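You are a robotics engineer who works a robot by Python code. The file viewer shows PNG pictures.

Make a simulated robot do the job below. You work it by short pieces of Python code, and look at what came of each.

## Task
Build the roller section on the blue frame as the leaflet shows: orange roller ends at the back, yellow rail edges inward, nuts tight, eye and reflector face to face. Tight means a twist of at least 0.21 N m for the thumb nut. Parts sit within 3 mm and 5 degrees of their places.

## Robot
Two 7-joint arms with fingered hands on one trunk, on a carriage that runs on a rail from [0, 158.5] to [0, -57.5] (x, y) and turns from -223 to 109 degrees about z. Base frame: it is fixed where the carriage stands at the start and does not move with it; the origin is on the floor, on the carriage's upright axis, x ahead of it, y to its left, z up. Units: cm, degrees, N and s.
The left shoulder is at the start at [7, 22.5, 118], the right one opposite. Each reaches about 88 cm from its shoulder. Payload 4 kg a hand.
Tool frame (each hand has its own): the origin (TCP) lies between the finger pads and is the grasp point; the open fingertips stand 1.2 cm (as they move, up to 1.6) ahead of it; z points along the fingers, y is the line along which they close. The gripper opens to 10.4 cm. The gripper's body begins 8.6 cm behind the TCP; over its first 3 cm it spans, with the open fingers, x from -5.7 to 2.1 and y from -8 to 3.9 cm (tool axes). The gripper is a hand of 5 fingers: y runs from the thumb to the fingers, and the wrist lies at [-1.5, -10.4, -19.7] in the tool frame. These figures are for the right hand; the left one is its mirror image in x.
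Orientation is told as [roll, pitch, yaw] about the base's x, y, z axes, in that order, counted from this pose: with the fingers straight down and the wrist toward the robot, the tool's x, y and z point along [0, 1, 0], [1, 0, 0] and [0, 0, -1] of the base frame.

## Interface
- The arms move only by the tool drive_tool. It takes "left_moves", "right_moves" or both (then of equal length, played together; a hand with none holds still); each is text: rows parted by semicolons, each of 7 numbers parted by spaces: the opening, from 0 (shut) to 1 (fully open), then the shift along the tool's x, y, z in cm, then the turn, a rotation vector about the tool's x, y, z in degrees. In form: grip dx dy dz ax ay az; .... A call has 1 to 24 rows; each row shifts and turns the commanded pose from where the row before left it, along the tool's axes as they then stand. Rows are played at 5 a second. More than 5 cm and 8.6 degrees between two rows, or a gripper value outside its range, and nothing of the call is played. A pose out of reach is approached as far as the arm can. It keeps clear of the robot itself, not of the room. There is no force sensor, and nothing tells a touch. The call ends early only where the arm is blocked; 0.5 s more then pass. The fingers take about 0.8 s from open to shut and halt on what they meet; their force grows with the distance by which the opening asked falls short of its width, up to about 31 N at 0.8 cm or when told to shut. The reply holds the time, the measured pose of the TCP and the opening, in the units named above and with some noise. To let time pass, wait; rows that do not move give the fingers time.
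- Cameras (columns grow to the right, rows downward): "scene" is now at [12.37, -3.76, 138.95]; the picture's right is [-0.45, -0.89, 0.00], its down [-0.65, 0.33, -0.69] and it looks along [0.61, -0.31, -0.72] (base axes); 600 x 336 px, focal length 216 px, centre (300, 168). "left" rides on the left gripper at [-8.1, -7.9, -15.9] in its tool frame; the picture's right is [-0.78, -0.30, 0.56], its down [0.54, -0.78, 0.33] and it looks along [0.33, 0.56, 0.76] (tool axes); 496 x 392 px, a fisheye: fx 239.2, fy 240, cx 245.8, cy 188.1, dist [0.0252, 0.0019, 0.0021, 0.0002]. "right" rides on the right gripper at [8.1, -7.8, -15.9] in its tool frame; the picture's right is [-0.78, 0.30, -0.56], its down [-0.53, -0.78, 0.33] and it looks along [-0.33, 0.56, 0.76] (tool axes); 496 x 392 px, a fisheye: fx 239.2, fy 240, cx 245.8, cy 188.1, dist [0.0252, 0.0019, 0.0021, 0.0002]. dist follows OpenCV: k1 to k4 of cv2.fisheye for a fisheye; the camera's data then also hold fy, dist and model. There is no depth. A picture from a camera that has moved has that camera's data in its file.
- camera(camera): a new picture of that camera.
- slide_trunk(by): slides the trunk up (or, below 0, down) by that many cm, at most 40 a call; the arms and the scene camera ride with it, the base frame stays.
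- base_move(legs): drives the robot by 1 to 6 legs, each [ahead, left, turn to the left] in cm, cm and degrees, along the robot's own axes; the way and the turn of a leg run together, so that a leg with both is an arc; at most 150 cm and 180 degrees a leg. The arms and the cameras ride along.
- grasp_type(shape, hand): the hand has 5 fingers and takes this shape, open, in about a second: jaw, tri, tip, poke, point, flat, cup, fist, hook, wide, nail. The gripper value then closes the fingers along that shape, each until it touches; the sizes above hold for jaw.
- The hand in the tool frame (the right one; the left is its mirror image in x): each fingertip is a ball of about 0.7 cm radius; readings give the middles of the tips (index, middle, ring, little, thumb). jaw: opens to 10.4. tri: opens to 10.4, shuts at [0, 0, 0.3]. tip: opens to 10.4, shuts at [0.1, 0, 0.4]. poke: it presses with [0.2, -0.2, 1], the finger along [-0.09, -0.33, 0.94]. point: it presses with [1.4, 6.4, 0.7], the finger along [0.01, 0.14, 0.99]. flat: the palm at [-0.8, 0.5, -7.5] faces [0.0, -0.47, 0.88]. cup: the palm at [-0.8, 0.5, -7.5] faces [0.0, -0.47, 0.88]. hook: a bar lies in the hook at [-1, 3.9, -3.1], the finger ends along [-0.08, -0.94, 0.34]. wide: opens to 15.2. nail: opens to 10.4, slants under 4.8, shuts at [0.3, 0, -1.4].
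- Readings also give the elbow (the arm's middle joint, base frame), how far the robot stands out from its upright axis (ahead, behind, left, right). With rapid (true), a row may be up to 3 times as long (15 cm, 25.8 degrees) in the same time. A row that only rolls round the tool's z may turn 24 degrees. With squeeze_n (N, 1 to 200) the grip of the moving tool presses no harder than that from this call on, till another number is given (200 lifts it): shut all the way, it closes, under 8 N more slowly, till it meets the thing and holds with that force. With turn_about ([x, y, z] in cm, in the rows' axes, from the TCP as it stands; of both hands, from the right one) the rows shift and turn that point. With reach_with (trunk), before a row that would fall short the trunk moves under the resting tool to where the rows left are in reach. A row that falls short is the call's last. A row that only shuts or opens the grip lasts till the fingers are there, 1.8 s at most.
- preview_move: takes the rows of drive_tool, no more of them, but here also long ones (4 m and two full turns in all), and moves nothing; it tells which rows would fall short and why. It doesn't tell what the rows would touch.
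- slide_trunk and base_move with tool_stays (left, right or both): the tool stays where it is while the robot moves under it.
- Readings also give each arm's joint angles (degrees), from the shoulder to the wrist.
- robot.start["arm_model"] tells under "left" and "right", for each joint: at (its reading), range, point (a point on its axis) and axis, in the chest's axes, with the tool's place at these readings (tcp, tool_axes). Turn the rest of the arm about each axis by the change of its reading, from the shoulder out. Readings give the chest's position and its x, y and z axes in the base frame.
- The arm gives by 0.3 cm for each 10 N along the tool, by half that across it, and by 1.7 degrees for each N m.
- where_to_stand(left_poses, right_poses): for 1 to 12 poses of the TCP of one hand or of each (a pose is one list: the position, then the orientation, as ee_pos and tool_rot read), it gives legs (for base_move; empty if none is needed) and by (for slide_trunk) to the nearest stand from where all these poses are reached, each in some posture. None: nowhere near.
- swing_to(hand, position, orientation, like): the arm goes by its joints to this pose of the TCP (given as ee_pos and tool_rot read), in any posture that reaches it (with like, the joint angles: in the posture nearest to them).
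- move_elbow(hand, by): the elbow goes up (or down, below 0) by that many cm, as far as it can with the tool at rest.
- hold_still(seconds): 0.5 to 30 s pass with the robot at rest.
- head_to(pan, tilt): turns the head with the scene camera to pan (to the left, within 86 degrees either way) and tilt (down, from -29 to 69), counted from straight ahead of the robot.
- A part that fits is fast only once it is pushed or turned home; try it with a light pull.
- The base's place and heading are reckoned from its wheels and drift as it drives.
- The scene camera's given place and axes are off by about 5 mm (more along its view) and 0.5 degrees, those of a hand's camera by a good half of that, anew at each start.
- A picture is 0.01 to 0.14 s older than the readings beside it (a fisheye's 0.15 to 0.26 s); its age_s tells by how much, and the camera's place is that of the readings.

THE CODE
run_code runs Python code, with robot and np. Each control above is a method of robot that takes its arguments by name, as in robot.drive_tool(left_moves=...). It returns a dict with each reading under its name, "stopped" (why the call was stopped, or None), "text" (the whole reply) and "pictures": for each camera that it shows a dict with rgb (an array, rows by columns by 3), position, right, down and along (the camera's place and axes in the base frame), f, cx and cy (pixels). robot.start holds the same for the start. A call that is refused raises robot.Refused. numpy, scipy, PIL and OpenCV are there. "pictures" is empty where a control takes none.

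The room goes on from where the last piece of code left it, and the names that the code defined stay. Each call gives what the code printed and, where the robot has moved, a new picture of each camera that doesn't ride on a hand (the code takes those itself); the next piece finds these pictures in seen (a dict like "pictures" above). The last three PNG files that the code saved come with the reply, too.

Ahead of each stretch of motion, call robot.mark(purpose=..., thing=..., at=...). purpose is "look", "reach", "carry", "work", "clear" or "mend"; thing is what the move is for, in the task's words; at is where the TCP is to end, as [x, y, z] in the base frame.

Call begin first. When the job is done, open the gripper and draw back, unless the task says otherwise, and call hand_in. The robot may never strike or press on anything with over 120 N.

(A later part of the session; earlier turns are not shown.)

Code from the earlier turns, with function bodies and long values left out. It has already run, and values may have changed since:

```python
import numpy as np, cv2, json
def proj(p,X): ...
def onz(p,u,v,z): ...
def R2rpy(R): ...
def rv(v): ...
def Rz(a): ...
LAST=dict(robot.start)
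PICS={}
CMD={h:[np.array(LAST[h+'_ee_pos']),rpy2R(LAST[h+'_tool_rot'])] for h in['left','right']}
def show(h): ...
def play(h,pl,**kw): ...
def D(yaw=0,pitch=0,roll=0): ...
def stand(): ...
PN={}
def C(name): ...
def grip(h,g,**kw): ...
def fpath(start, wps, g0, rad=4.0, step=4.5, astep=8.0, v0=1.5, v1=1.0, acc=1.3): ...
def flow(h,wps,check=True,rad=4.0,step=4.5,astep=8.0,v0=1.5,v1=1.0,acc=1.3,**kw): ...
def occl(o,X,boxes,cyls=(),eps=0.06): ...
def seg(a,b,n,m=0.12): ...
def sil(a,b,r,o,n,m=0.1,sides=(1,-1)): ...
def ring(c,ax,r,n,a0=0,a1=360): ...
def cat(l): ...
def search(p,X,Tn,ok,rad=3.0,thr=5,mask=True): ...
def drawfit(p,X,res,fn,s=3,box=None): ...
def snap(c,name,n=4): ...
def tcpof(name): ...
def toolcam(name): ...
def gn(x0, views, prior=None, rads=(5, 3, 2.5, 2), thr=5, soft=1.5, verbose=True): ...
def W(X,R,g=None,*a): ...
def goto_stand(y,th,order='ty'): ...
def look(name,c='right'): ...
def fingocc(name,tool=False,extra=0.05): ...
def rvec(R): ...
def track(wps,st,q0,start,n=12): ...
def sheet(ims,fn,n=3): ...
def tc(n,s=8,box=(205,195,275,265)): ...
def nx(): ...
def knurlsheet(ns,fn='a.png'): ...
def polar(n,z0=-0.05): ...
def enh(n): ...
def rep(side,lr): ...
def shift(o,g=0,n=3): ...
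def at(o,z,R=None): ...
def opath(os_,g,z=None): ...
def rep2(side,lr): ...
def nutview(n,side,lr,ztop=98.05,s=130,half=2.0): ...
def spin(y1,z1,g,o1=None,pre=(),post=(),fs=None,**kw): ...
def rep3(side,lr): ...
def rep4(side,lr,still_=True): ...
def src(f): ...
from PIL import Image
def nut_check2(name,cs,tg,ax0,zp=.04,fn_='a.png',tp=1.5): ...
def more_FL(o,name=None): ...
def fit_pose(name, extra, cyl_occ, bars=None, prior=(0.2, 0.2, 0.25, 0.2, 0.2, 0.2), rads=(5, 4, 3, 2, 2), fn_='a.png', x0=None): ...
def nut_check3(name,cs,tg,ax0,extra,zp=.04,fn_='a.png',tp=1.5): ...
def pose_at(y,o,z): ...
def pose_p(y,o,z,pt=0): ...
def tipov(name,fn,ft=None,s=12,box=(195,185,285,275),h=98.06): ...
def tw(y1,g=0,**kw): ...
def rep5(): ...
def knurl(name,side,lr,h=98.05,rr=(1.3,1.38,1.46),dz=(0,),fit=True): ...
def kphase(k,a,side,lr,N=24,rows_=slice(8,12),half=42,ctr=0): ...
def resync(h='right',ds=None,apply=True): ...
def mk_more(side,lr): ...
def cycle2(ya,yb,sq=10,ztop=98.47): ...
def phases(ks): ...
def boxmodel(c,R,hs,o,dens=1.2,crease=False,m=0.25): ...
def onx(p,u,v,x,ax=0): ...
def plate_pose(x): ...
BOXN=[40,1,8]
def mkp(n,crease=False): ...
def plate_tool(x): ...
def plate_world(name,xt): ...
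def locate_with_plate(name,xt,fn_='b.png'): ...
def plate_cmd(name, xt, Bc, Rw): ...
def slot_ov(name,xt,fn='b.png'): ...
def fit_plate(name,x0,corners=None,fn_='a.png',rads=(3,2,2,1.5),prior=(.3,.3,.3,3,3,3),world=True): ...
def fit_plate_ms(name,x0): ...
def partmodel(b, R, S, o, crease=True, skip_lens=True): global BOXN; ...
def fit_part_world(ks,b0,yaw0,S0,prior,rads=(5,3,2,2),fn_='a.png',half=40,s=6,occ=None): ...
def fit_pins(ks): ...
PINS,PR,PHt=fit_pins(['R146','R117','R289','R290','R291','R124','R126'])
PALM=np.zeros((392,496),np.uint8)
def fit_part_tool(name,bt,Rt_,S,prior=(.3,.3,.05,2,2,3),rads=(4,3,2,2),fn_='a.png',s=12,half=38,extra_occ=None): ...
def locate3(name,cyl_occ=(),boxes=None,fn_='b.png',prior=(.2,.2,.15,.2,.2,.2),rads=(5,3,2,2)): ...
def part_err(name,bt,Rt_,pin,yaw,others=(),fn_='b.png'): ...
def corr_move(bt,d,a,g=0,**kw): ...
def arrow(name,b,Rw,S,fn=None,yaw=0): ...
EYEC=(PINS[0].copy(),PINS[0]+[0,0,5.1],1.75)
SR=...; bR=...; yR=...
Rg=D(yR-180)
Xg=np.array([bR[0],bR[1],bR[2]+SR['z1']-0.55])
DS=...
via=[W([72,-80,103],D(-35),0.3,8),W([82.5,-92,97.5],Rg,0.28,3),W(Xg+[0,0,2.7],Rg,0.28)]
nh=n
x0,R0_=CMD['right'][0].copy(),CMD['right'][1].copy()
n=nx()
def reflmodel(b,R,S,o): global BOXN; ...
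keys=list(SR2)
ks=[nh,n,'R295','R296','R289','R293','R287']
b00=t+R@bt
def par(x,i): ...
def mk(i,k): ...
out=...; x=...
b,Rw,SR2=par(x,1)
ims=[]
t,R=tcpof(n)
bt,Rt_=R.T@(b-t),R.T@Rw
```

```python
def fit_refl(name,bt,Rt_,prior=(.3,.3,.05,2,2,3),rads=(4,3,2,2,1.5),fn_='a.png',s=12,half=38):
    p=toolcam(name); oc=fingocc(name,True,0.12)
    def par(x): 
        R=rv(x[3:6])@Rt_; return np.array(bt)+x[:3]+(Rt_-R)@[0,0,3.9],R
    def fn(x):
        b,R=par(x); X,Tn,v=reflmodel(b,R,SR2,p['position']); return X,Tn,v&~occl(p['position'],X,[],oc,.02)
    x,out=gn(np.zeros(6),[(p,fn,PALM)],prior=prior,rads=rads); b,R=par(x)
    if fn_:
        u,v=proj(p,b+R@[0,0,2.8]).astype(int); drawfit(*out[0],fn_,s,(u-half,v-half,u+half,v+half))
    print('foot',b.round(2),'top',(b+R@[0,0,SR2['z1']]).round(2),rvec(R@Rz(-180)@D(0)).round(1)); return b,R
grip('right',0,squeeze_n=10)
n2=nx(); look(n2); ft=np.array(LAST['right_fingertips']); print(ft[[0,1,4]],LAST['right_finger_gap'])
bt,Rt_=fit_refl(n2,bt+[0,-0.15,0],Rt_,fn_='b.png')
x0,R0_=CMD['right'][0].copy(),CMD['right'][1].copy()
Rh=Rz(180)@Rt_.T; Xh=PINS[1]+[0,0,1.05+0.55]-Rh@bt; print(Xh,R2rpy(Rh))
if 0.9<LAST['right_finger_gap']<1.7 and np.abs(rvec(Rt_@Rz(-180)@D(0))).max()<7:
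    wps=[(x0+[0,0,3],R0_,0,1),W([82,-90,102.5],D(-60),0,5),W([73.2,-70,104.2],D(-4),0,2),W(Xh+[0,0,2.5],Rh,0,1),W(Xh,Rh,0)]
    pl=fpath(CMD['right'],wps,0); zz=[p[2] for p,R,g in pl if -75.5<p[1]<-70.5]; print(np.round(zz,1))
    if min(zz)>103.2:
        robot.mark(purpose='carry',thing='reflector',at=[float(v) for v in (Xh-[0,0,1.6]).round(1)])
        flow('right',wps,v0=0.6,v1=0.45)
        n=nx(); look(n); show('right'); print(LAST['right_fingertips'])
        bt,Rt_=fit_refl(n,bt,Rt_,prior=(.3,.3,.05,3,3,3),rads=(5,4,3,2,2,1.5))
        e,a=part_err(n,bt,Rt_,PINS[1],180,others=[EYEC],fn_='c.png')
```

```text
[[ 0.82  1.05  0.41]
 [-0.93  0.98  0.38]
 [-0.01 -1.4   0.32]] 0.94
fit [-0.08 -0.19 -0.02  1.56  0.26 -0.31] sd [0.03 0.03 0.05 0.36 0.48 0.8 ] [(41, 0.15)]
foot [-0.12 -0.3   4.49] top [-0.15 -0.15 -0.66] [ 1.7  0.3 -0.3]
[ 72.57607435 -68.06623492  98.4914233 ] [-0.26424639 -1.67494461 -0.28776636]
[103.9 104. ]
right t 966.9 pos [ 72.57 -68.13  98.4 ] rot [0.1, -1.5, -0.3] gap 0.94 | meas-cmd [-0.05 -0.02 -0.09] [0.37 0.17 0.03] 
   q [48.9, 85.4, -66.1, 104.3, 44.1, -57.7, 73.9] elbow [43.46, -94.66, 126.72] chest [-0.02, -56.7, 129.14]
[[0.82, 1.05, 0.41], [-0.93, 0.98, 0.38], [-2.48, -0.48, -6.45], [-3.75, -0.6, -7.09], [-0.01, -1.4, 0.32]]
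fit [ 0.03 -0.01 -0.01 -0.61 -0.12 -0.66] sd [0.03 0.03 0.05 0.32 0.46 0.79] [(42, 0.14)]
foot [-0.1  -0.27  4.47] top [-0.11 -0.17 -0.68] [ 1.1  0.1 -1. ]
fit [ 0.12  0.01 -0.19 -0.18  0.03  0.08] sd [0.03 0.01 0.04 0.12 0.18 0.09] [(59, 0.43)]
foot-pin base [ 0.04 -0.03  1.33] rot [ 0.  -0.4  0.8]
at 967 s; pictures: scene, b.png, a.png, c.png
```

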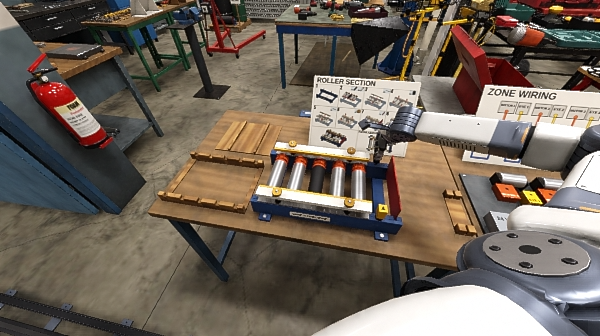

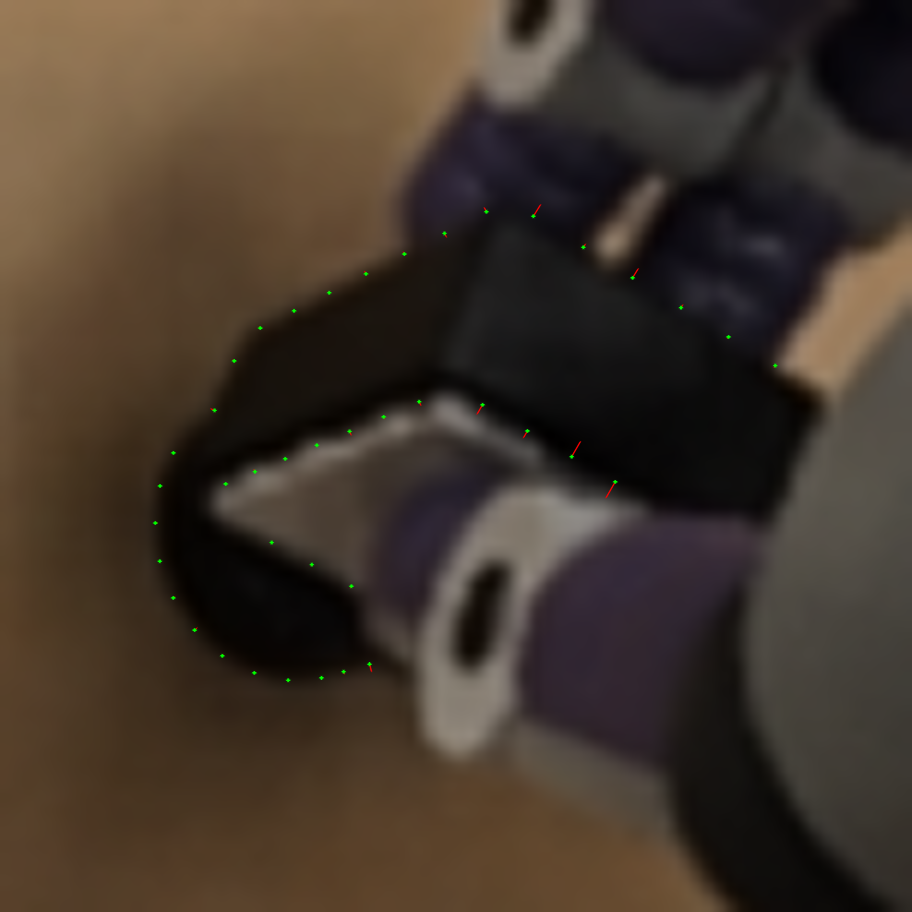

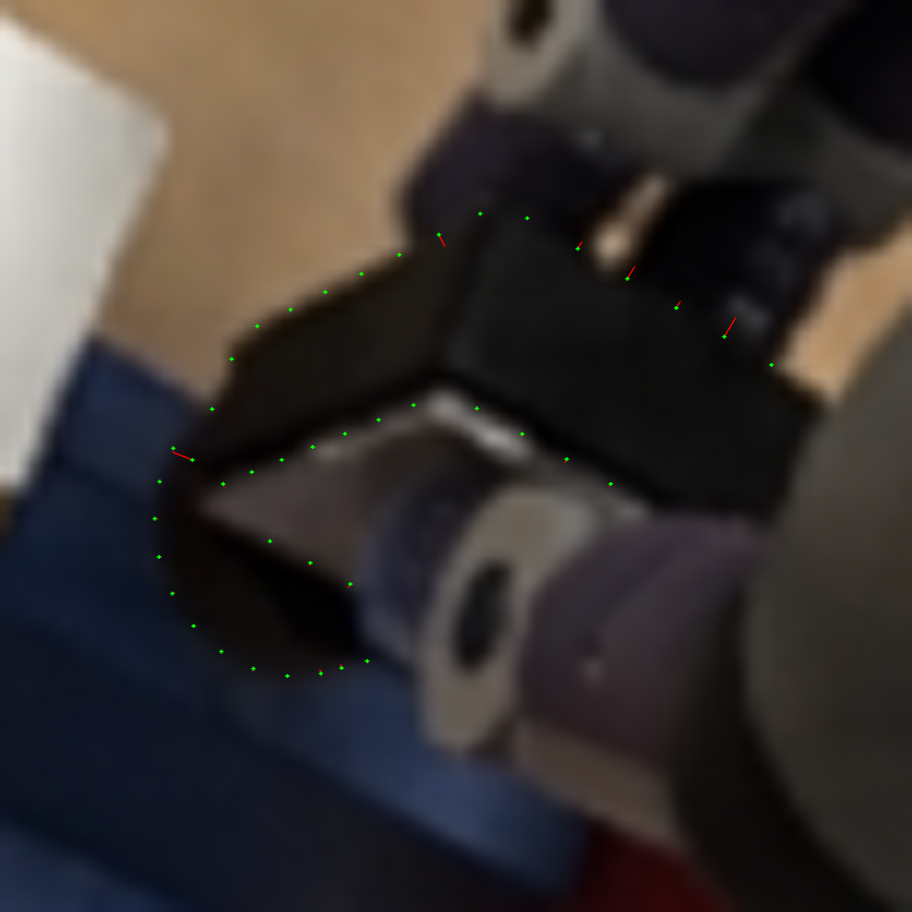

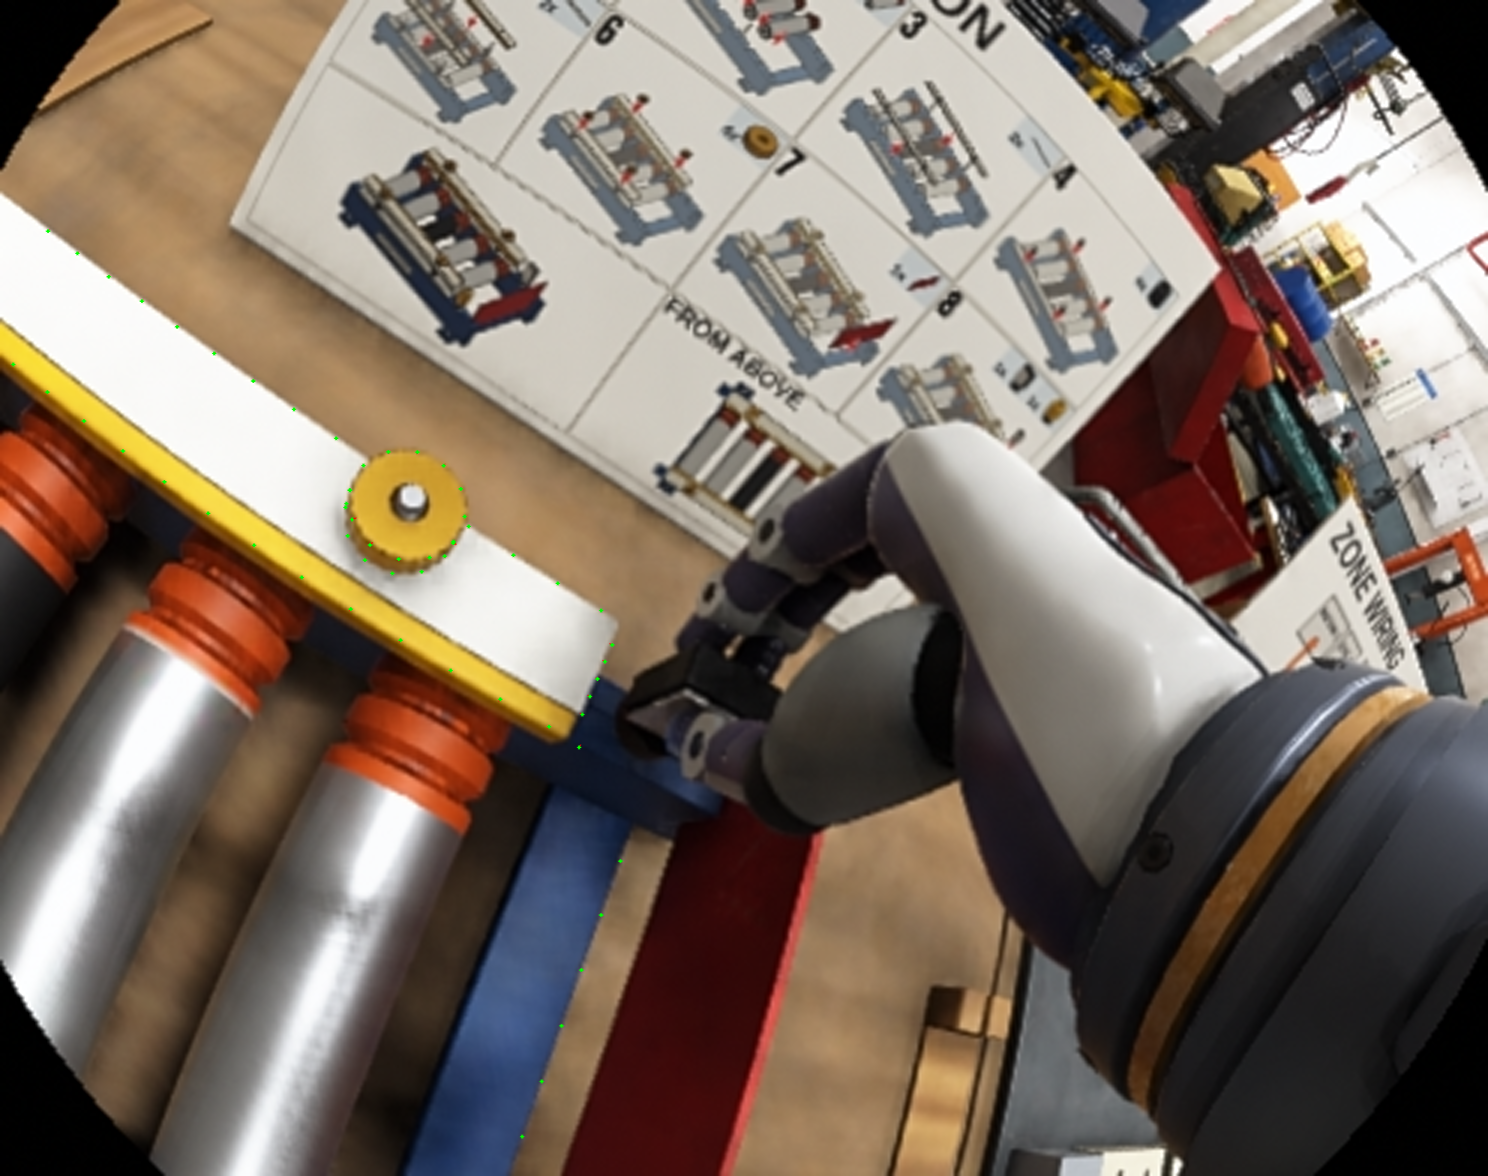

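```python
x,Rr=corr_move(bt,[0.0,0.03,-0.9],[0,0.3,-0.4])
flow('right',[(x,Rr,0)],step=.22,v0=.15,v1=.15,acc=.1)
nprev=n; n=nx(); look(n); show('right'); print(LAST['right_fingertips'])
bt2,Rt2=fit_refl(n,bt,Rt_,prior=(.2,.2,.3,2,2,2))
e,a=part_err(n,bt2,Rt2,PINS[1],180,others=[EYEC],fn_=None)
sheet([tc(nprev),tc(n)],'b.png',2)
```

```text
right t 968.7 pos [ 72.51 -68.18  97.55] rot [0.0, -1.7, -0.8] gap 0.94 | meas-cmd [-0.14 -0.1  -0.04] [ 0.26 -0.33 -0.08] 
   q [48.2, 84.8, -66.4, 103.8, 43.0, -57.4, 75.1] elbow [43.35, -94.35, 126.58] chest [-0.02, -56.69, 129.14]
[[0.82, 1.05, 0.41], [-0.93, 0.98, 0.38], [-2.48, -0.48, -6.45], [-3.75, -0.6, -7.09], [-0.01, -1.4, 0.32]]
fit [ 0.02 -0.03 -0.05 -0.66 -0.3   0.07] sd [0.06 0.07 0.16 0.48 0.49 0.8 ] [(37, 0.15)]
foot [-0.1  -0.25  4.43] top [-0.08 -0.21 -0.72] [ 0.4 -0.2 -0.9]
fit [ 0.18  0.   -0.16 -0.14 -0.05  0.13] sd [0.03 0.01 0.04 0.12 0.18 0.1 ] [(57, 0.38)]
foot-pin base [ 0.12 -0.01  0.58] rot [-0.4 -1.3  0.3]
at 969 s; pictures: scene, a.png, b.png
```

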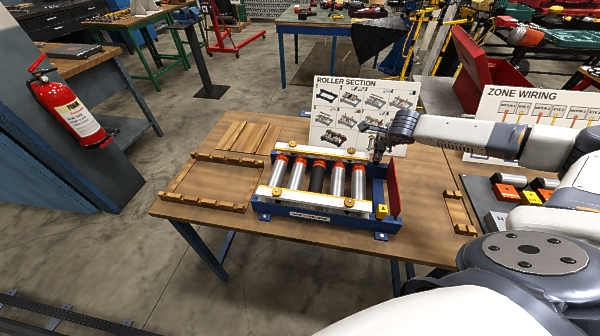

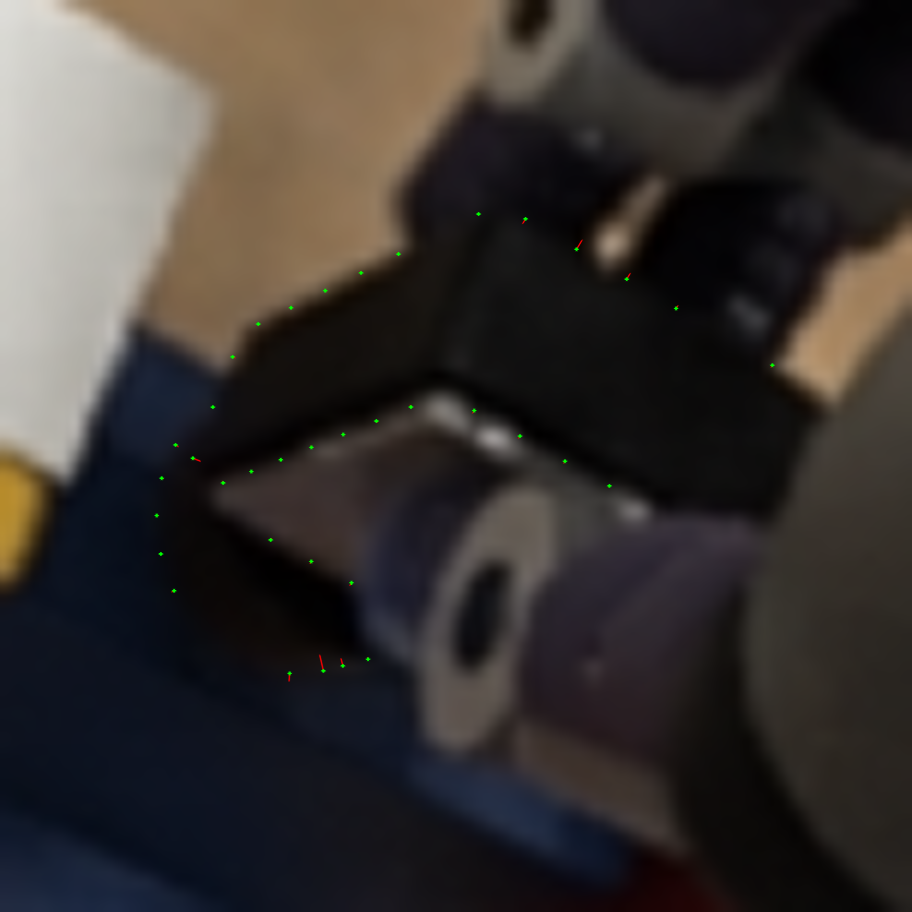

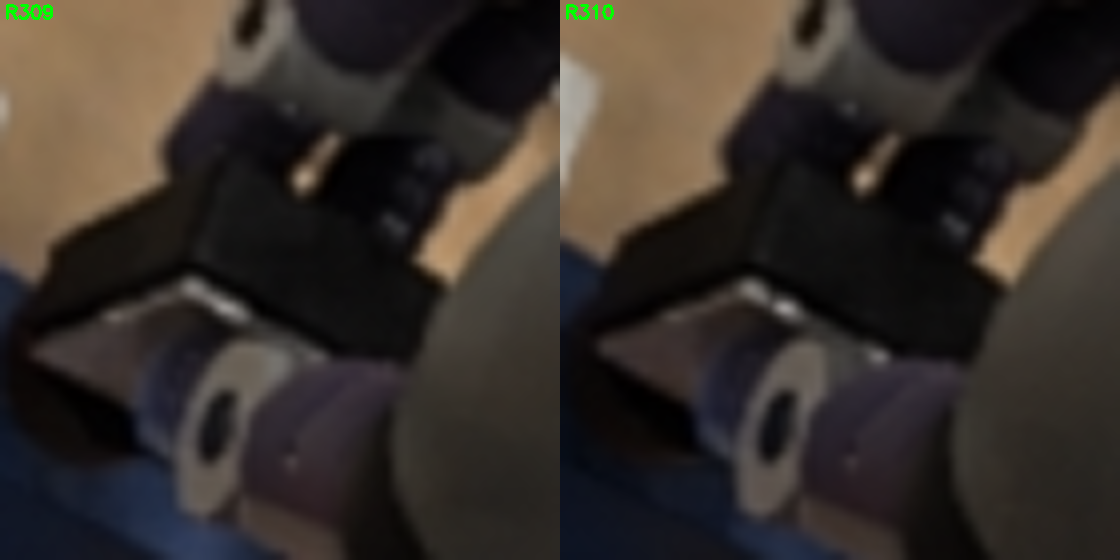

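```python
x0,R0_=CMD['right'][0].copy(),CMD['right'][1].copy()
robot.mark(purpose='work',thing='reflector',at=[72.5,-68.2,96.9])
flow('right',[(x0+[0.06,0,-1.08],R0_,0)],step=.3,v0=.2,v1=.15,acc=.1,squeeze_n=14)
nprev=n; n=nx(); look(n); show('right'); print(LAST['right_fingertips'])
bt3,Rt3=fit_refl(n,bt2,Rt2,prior=(.2,.2,.3,2,2,2))
e,a=part_err(n,bt3,Rt3,PINS[1],180,others=[EYEC],fn_=None)
sheet([tc(nprev),tc(n)],'b.png',2)
```

```text
right t 970.5 pos [ 72.56 -68.21  96.7 ] rot [0.0, -1.8, -0.9] gap 0.75 | meas-cmd [-0.15 -0.13  0.19] [ 0.26 -0.43 -0.18] 
   q [47.5, 84.0, -66.7, 102.7, 42.0, -56.5, 75.8] elbow [43.63, -94.13, 126.23] chest [-0.02, -56.87, 129.16]
[[0.95, 0.93, 0.36], [-0.94, 1.01, 0.41], [-2.5, -0.39, -6.56], [-3.75, -0.6, -7.09], [-0.01, -1.4, 0.32]]
fit [ 0.03 -0.07 -0.2   1.66 -0.44 -2.57] sd [0.06 0.07 0.15 0.47 0.49 0.72] [(39, 0.12)]
foot [-0.1  -0.43  4.23] top [-0.04 -0.25 -0.92] [ 2.1 -0.6 -3.5]
fit [ 0.24  0.07 -0.1  -0.11  0.04  0.13] sd [0.03 0.01 0.04 0.12 0.18 0.1 ] [(56, 0.41)]
foot-pin base [0.08 0.   0.01] rot [-0.7  0.3  2.7]
at 970 s; pictures: scene, a.png, b.png
```

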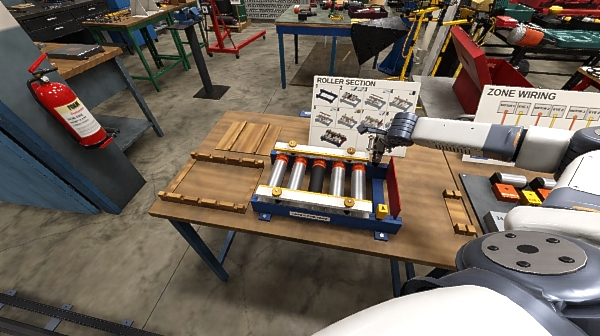

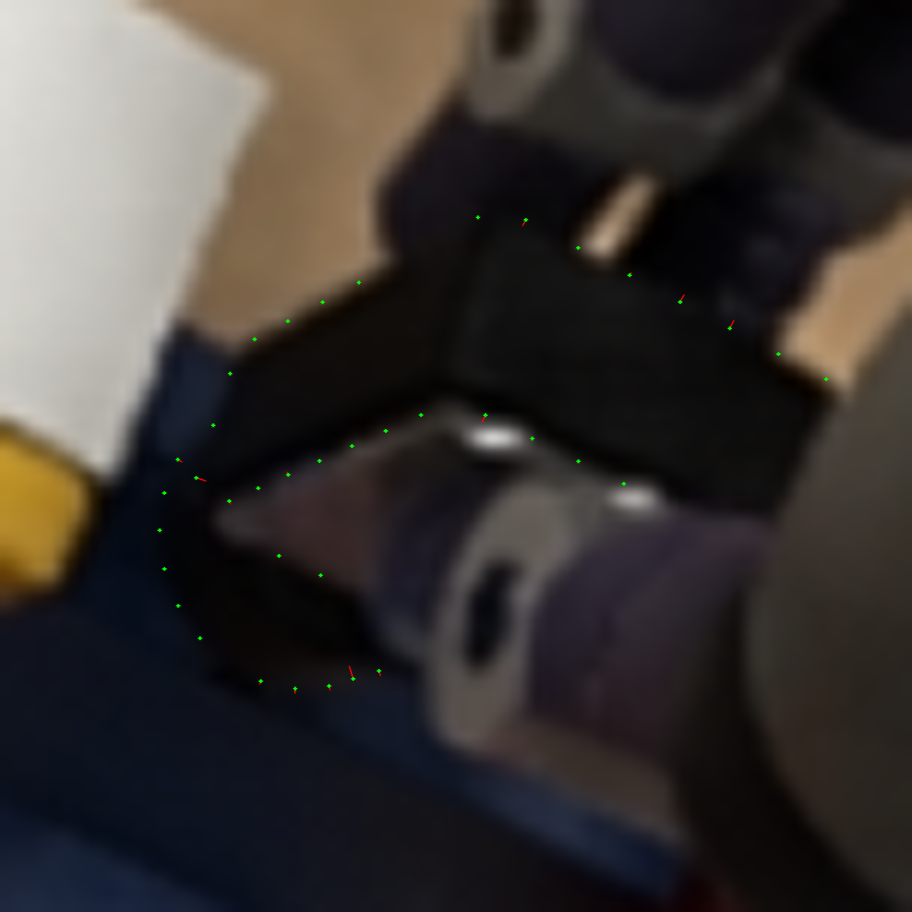

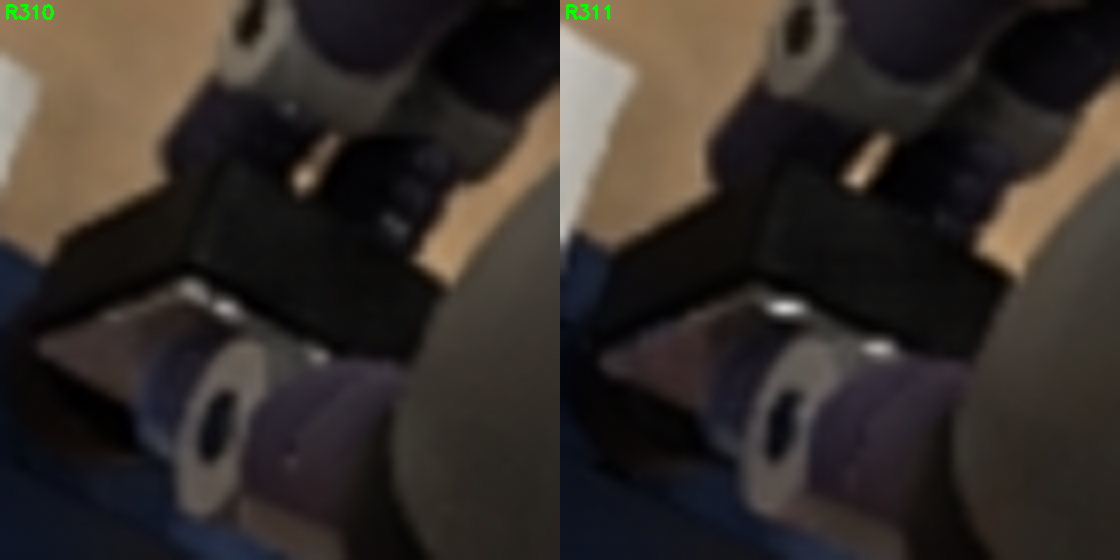

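```python
import inspect
show('right')
print(bt3, Rt3)
print(CMD['right'])
```

```text
right t 970.5 pos [ 72.56 -68.21  96.7 ] rot [0.0, -1.8, -0.9] gap 0.75 | meas-cmd [-0.15 -0.13  0.19] [ 0.26 -0.43 -0.18] 
   q [47.5, 84.0, -66.7, 102.7, 42.0, -56.5, 75.8] elbow [43.63, -94.13, 126.23] chest [-0.02, -56.87, 129.16]
[-0.10499199 -0.43218589  4.22916027] [[-0.06000969 -0.99812917  0.01170494]
 [-0.9975335   0.06039336  0.035771  ]
 [-0.03641098 -0.00952946 -0.99929146]]
[array([ 72.70671163, -68.07890007,  96.51062654]), array([[ 0.01261528,  0.99963392,  0.02393484],
       [ 0.99990958, -0.01250003, -0.00495883],
       [-0.00465782,  0.02399523, -0.99970122]])]
at 970 s; pictures: none, as the robot has not moved
```

```python
robot.mark(purpose='work',thing='reflector',at=[72.6,-68.2,96.7])
x,Rr=corr_move(bt3,[0,0,0.15],[0,0,-2.2])
play('right',[(x,Rr,0),(x,Rr,0)])
show('right')
n=nx(); look(n)
bt4,Rt4=fit_refl(n,bt3,Rt3,prior=(.3,.3,.3,2,2,3))
e,a=part_err(n,bt4,Rt4,PINS[1],180,others=[EYEC],fn_=None)
```

```text
right t 971.0 pos [ 72.55 -68.2   96.72] rot [-0.1, -1.4, -2.8] gap 0.74 | meas-cmd [-0.16 -0.11  0.06] [ 0.17 -0.03  0.12] 
   q [47.7, 83.5, -66.4, 102.8, 41.9, -58.6, 77.3] elbow [43.88, -93.64, 125.91] chest [0.02, -56.77, 129.26]
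fit [-0.02  0.02  0.05 -0.2   0.53 -2.01] sd [0.06 0.08 0.17 0.48 0.49 0.75] [(39, 0.13)]
foot [-0.1  -0.4   4.28] top [-0.08 -0.23 -0.87] [ 1.8 -0.1 -5.5]
fit [ 0.21 -0.   -0.15 -0.07 -0.08  0.09] sd [0.03 0.01 0.04 0.12 0.18 0.1 ] [(55, 0.31)]
foot-pin base [ 0.09  0.01 -0.05] rot [-0.4  0.3  2.8]
at 971 s; pictures: scene, a.png
```

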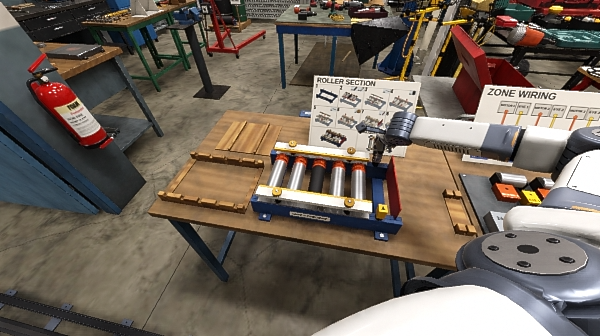

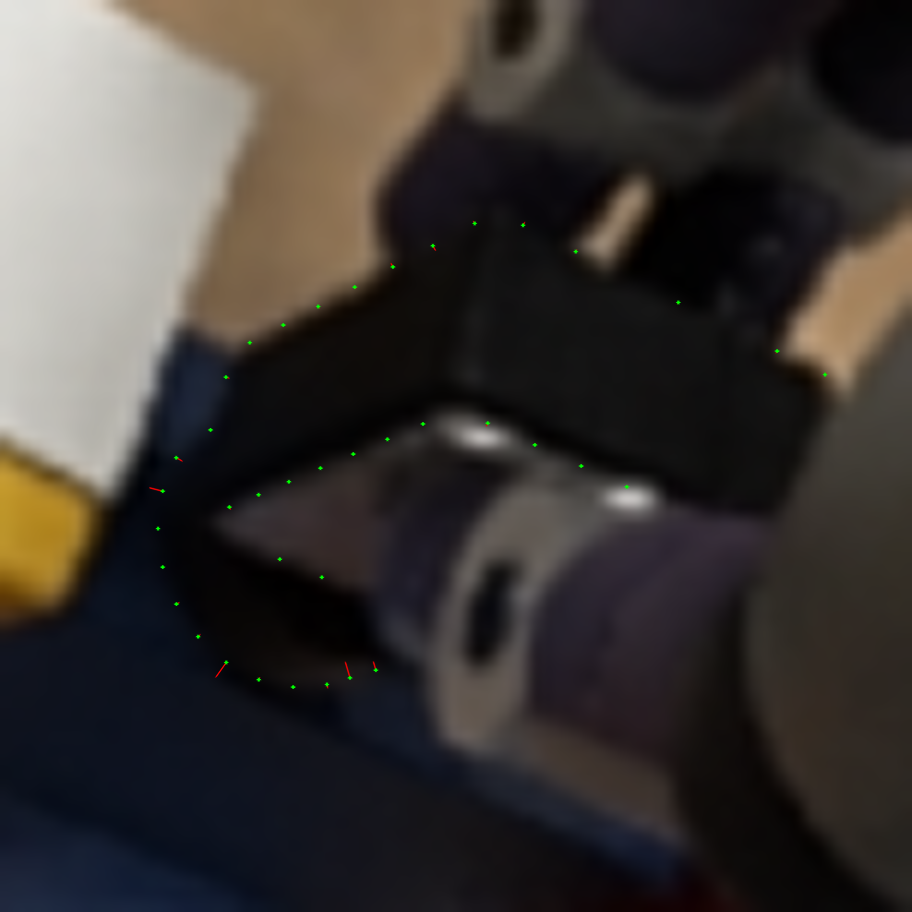

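```python
x,Rr=corr_move(bt4,[0,0,0.0],[0,0,-3.0])
play('right',[(x,Rr,0),(x,Rr,0)])
show('right')
n=nx(); look(n)
bt5,Rt5=fit_refl(n,bt4,Rt4,prior=(.3,.3,.3,2,2,4))
e,a=part_err(n,bt5,Rt5,PINS[1],180,others=[EYEC],fn_='b.png')
```

```text
right t 972.1 pos [ 72.53 -68.25  96.75] rot [-0.1, -1.8, -5.9] gap 0.66 | meas-cmd [-0.19 -0.14  0.09] [ 0.12 -0.44  0.02] 
   q [47.7, 82.8, -66.2, 103.0, 40.8, -61.3, 80.4] elbow [43.84, -93.52, 125.8] chest [-0.0, -56.78, 129.26]
fit [-0.03 -0.02 -0.07 -0.24  0.8  -2.11] sd [0.06 0.08 0.16 0.48 0.57 0.77] [(38, 0.15)]
foot [-0.08 -0.4   4.21] top [-0.13 -0.26 -0.93] [ 1.6  0.6 -7.6]
fit [ 0.15  0.04 -0.1  -0.1  -0.04  0.05] sd [0.03 0.01 0.04 0.12 0.18 0.1 ] [(53, 0.44)]
foot-pin base [0.05 0.01 0.03] rot [ 0.2 -0.2  1.9]
at 973 s; pictures: scene, a.png, b.png
```

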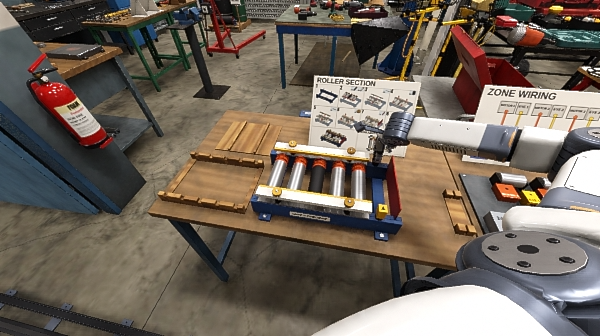

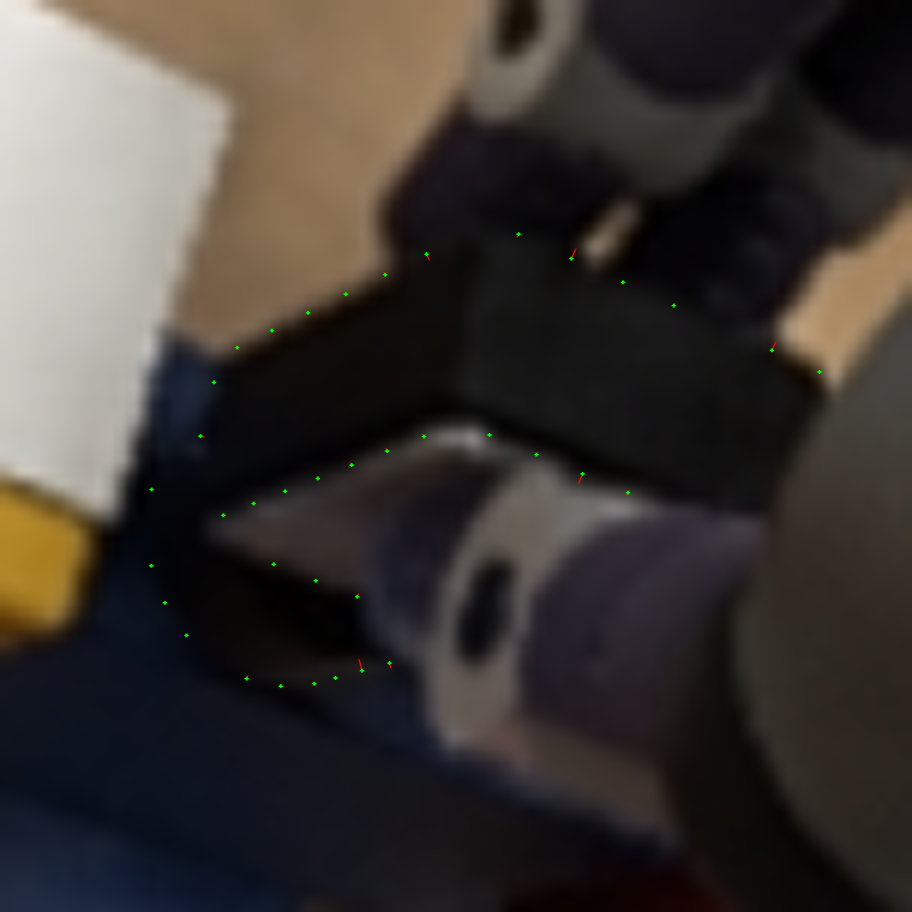

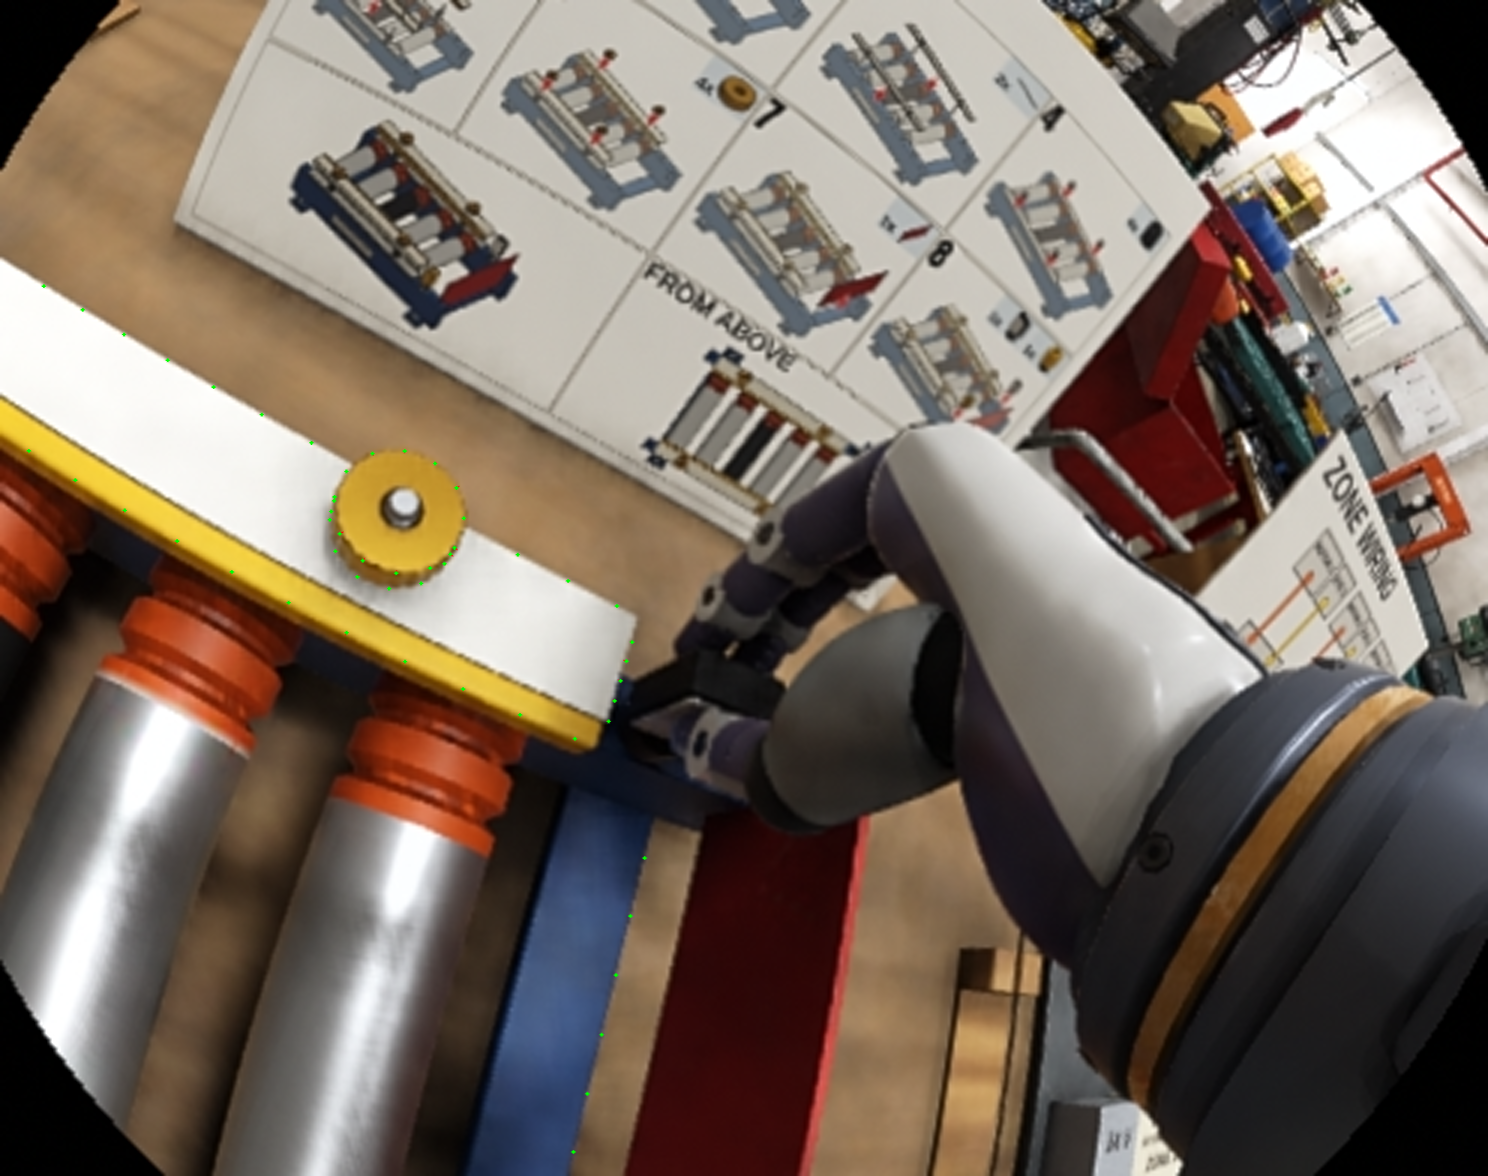

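```python
x,Rr=corr_move(bt5,[0,0,0.0],[0,0,-1.5])
play('right',[(x,Rr,0),(x,Rr,0)])
robot.mark(purpose='clear',thing='reflector',at=[72.6,-68.2,97.0])
up=np.array([0,0,1.])
play('right',[(x+0.05*up,Rr,0.13),(x+0.1*up,Rr,0.2),(x+0.2*up,Rr,0.27),(x+0.25*up,Rr,0.30)])
show('right')
n=nx(); look(n)
bt6,Rt6=fit_refl(n,bt5+np.array([0,0,0.2]),Rt5,prior=(.3,.3,.3,2,2,5))
e,a=part_err(n,bt6,Rt6,PINS[1],180,others=[EYEC],fn_=None)
```

```text
right t 975.1 pos [ 72.77 -68.2   96.83] rot [-0.3, -1.2, -7.3] gap 3.11 | meas-cmd [ 0.05 -0.08 -0.08] [-0.01  0.18  0.12] 
   q [47.9, 82.0, -66.0, 102.5, 41.1, -62.9, 81.0] elbow [44.28, -93.28, 125.4] chest [0.07, -56.76, 129.26]
fit [-0.05 -0.   -0.12 -0.05  2.62 -4.78] sd [0.06 0.07 0.16 0.44 0.58 0.71] [(43, 0.27)]
foot [ 0.04 -0.41  4.29] top [-0.24 -0.26 -0.85] [  1.4   3.2 -12.4]
fit [ 0.18  0.01 -0.22 -0.07 -0.06  0.09] sd [0.03 0.01 0.04 0.12 0.18 0.1 ] [(53, 0.45)]
foot-pin base [ 0.13  0.17 -0.12] rot [ 2.7 -0.   5.3]
at 976 s; pictures: scene, a.png
```

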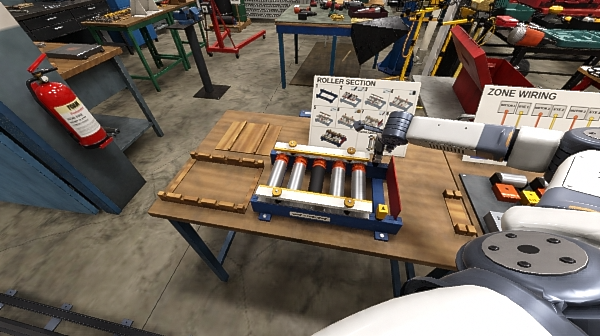

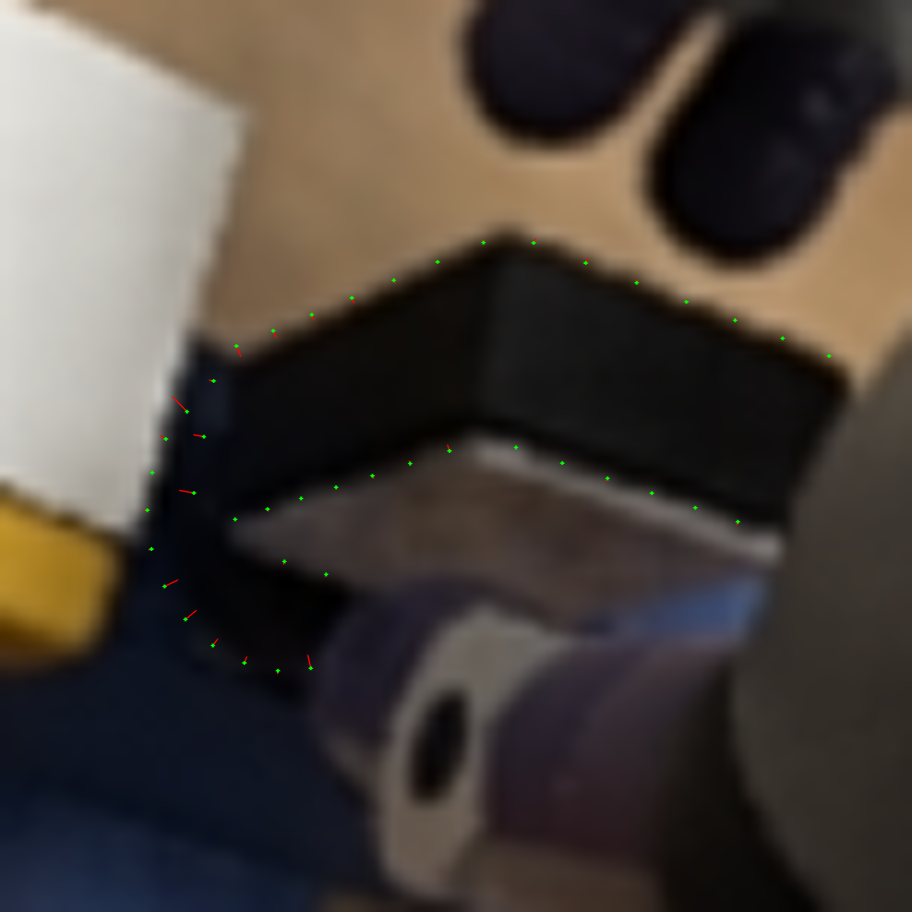

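```python
from scipy.ndimage import map_coordinates
def topview(name,c,z,half=2.5,ppc=150,gam=0.5):
    p=C(name); N=int(2*half*ppc); g=(np.arange(N)+.5)/ppc-half
    # image right = -y, image up = +x
    YY,XX=np.meshgrid(-g,-g); P=np.stack([c[0]+XX,c[1]+YY,np.full_like(XX,z)],-1).reshape(-1,3)
    uv=proj(p,P).reshape(N,N,2).astype(np.float32)
    im=cv2.remap(p['rgb'],uv[...,0],uv[...,1],cv2.INTER_CUBIC)
    return (255*(im/255.)**gam).astype(np.uint8)
ims=[]
for nm in ('R312','R313','R314'):
    im=topview(nm,PINS[1],92.4+SR2['z1']).copy(); N=im.shape[0]
    for k in (-0.69,0.62): 
        y=int(N/2-k*150); cv2.line(im,(0,y),(N,y),(0,255,0),1)
    for k in (-1.46,1.46):
        x_=int(N/2+k*150); cv2.line(im,(x_,0),(x_,N),(0,255,0),1)
    ims.append(im)
from PIL import Image
Image.fromarray(np.hstack(ims)).save('a.png')
```

```text
at 976 s; pictures: none, as the robot has not moved
```

View a.png

```text
The path a.png is not an absolute path, it should start with `/`. Maybe you meant /a.png?
```

```python
import os
print(os.getcwd())
Image.fromarray(np.hstack(ims)).save('refl_top.png')
```

```text
/workdir/runs/start0
at 976 s; pictures: none, as the robot has not moved
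```

View /workdir/runs/start0/refl_top.png

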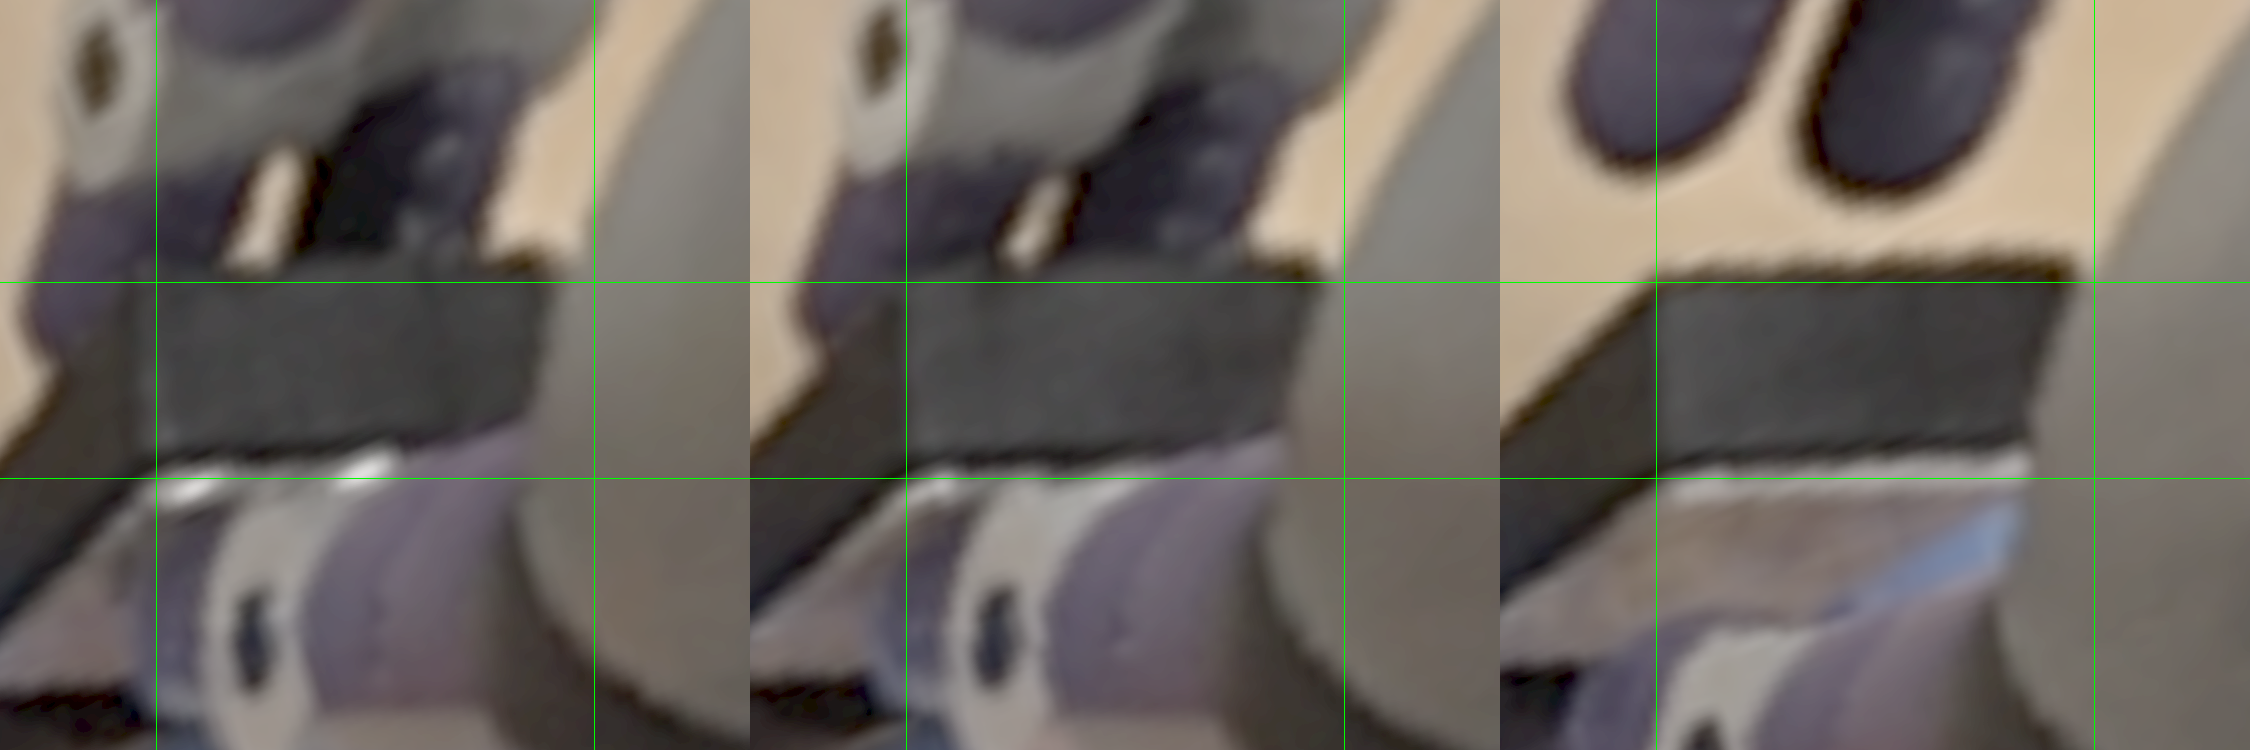

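```python
def edge_line(name,A,B,n=25,rad=3.0):
    p=C(name); X,Tn=seg(A,B,n,.0); mm,nrm,ok,b=search(p,X,Tn,np.ones(len(X),bool),rad,8,None); return X,mm,nrm,ok,b
p=C('R314'); print('cam',p['position'].round(2))
zt=92.4+SR2['z1']; R29=Rz(2.9); c0=np.array([72.41+0.1,-68.21,zt])
for lab,dx,y0,y1 in (('back',0.65,1.2,-1.2),('front',-0.66,1.2,-0.85),('front2',-0.88,1.2,-0.8)):
    X,mm,nrm,ok,b=edge_line('R314',c0+R29@[dx,y0,0],c0+R29@[dx,y1,0],rad=1.2 if lab!='back' else 2)
    P=np.array([onz(p,*m,zt) for m in mm[ok]]) if len(inspect.signature(onz).parameters)==4 else np.array([onz(p,m,zt) for m in mm[ok]])
    k=np.polyfit(P[:,1]+68.21,P[:,0]-72.41,1); print(lab,ok.sum(),'heading',(-np.degrees(np.arctan(k[0]))).round(2),'dx',k[1].round(3),'rms',np.std(np.polyval(k,P[:,1]+68.21)-(P[:,0]-72.41)).round(3))
# constrained fit: foot on pin, free tilt / yaw / small shift
oc=fingocc('R314',False,0.12) if True else None
def fnw(x):
    R=rv(x[3:6])@Rz(180); b=PINS[1]+x[:3]; X,Tn,v=reflmodel(b,R,SR2,p['position']); v=v&((X[:,2]-b[2])>1.5)
    return X,Tn,v&~occl(p['position'],X,[],oc,.02)
for pr in ((.04,.04,.04,1.5,1.5,6),(.1,.1,.1,.3,.3,6)):
    x,out=gn(np.array([0,0,0,0,0,2.9]),[(p,fnw,PALM)],prior=pr,rads=(3,2,2,1.5))
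u,v=proj(p,PINS[1]+[0,0,2.8]).astype(int); drawfit(*out[0],'a.png',12,(u-38,v-38,u+38,v+38))
```

```text
cam [ 65.51 -59.06 112.35]
back 25 heading 2.65 dx 0.788 rms 0.01
front 25 heading 3.49 dx -0.597 rms 0.009
front2 25 heading 2.88 dx -0.771 rms 0.007
fit [0.04 0.01 0.01 0.23 0.45 2.86] sd [0.03 0.03 0.04 0.59 0.38 0.79] [(28, 0.1)]
fit [0.06 0.01 0.04 0.02 0.02 2.99] sd [0.04 0.04 0.08 0.28 0.26 0.85] [(28, 0.08)]
at 976 s; pictures: a.png
```

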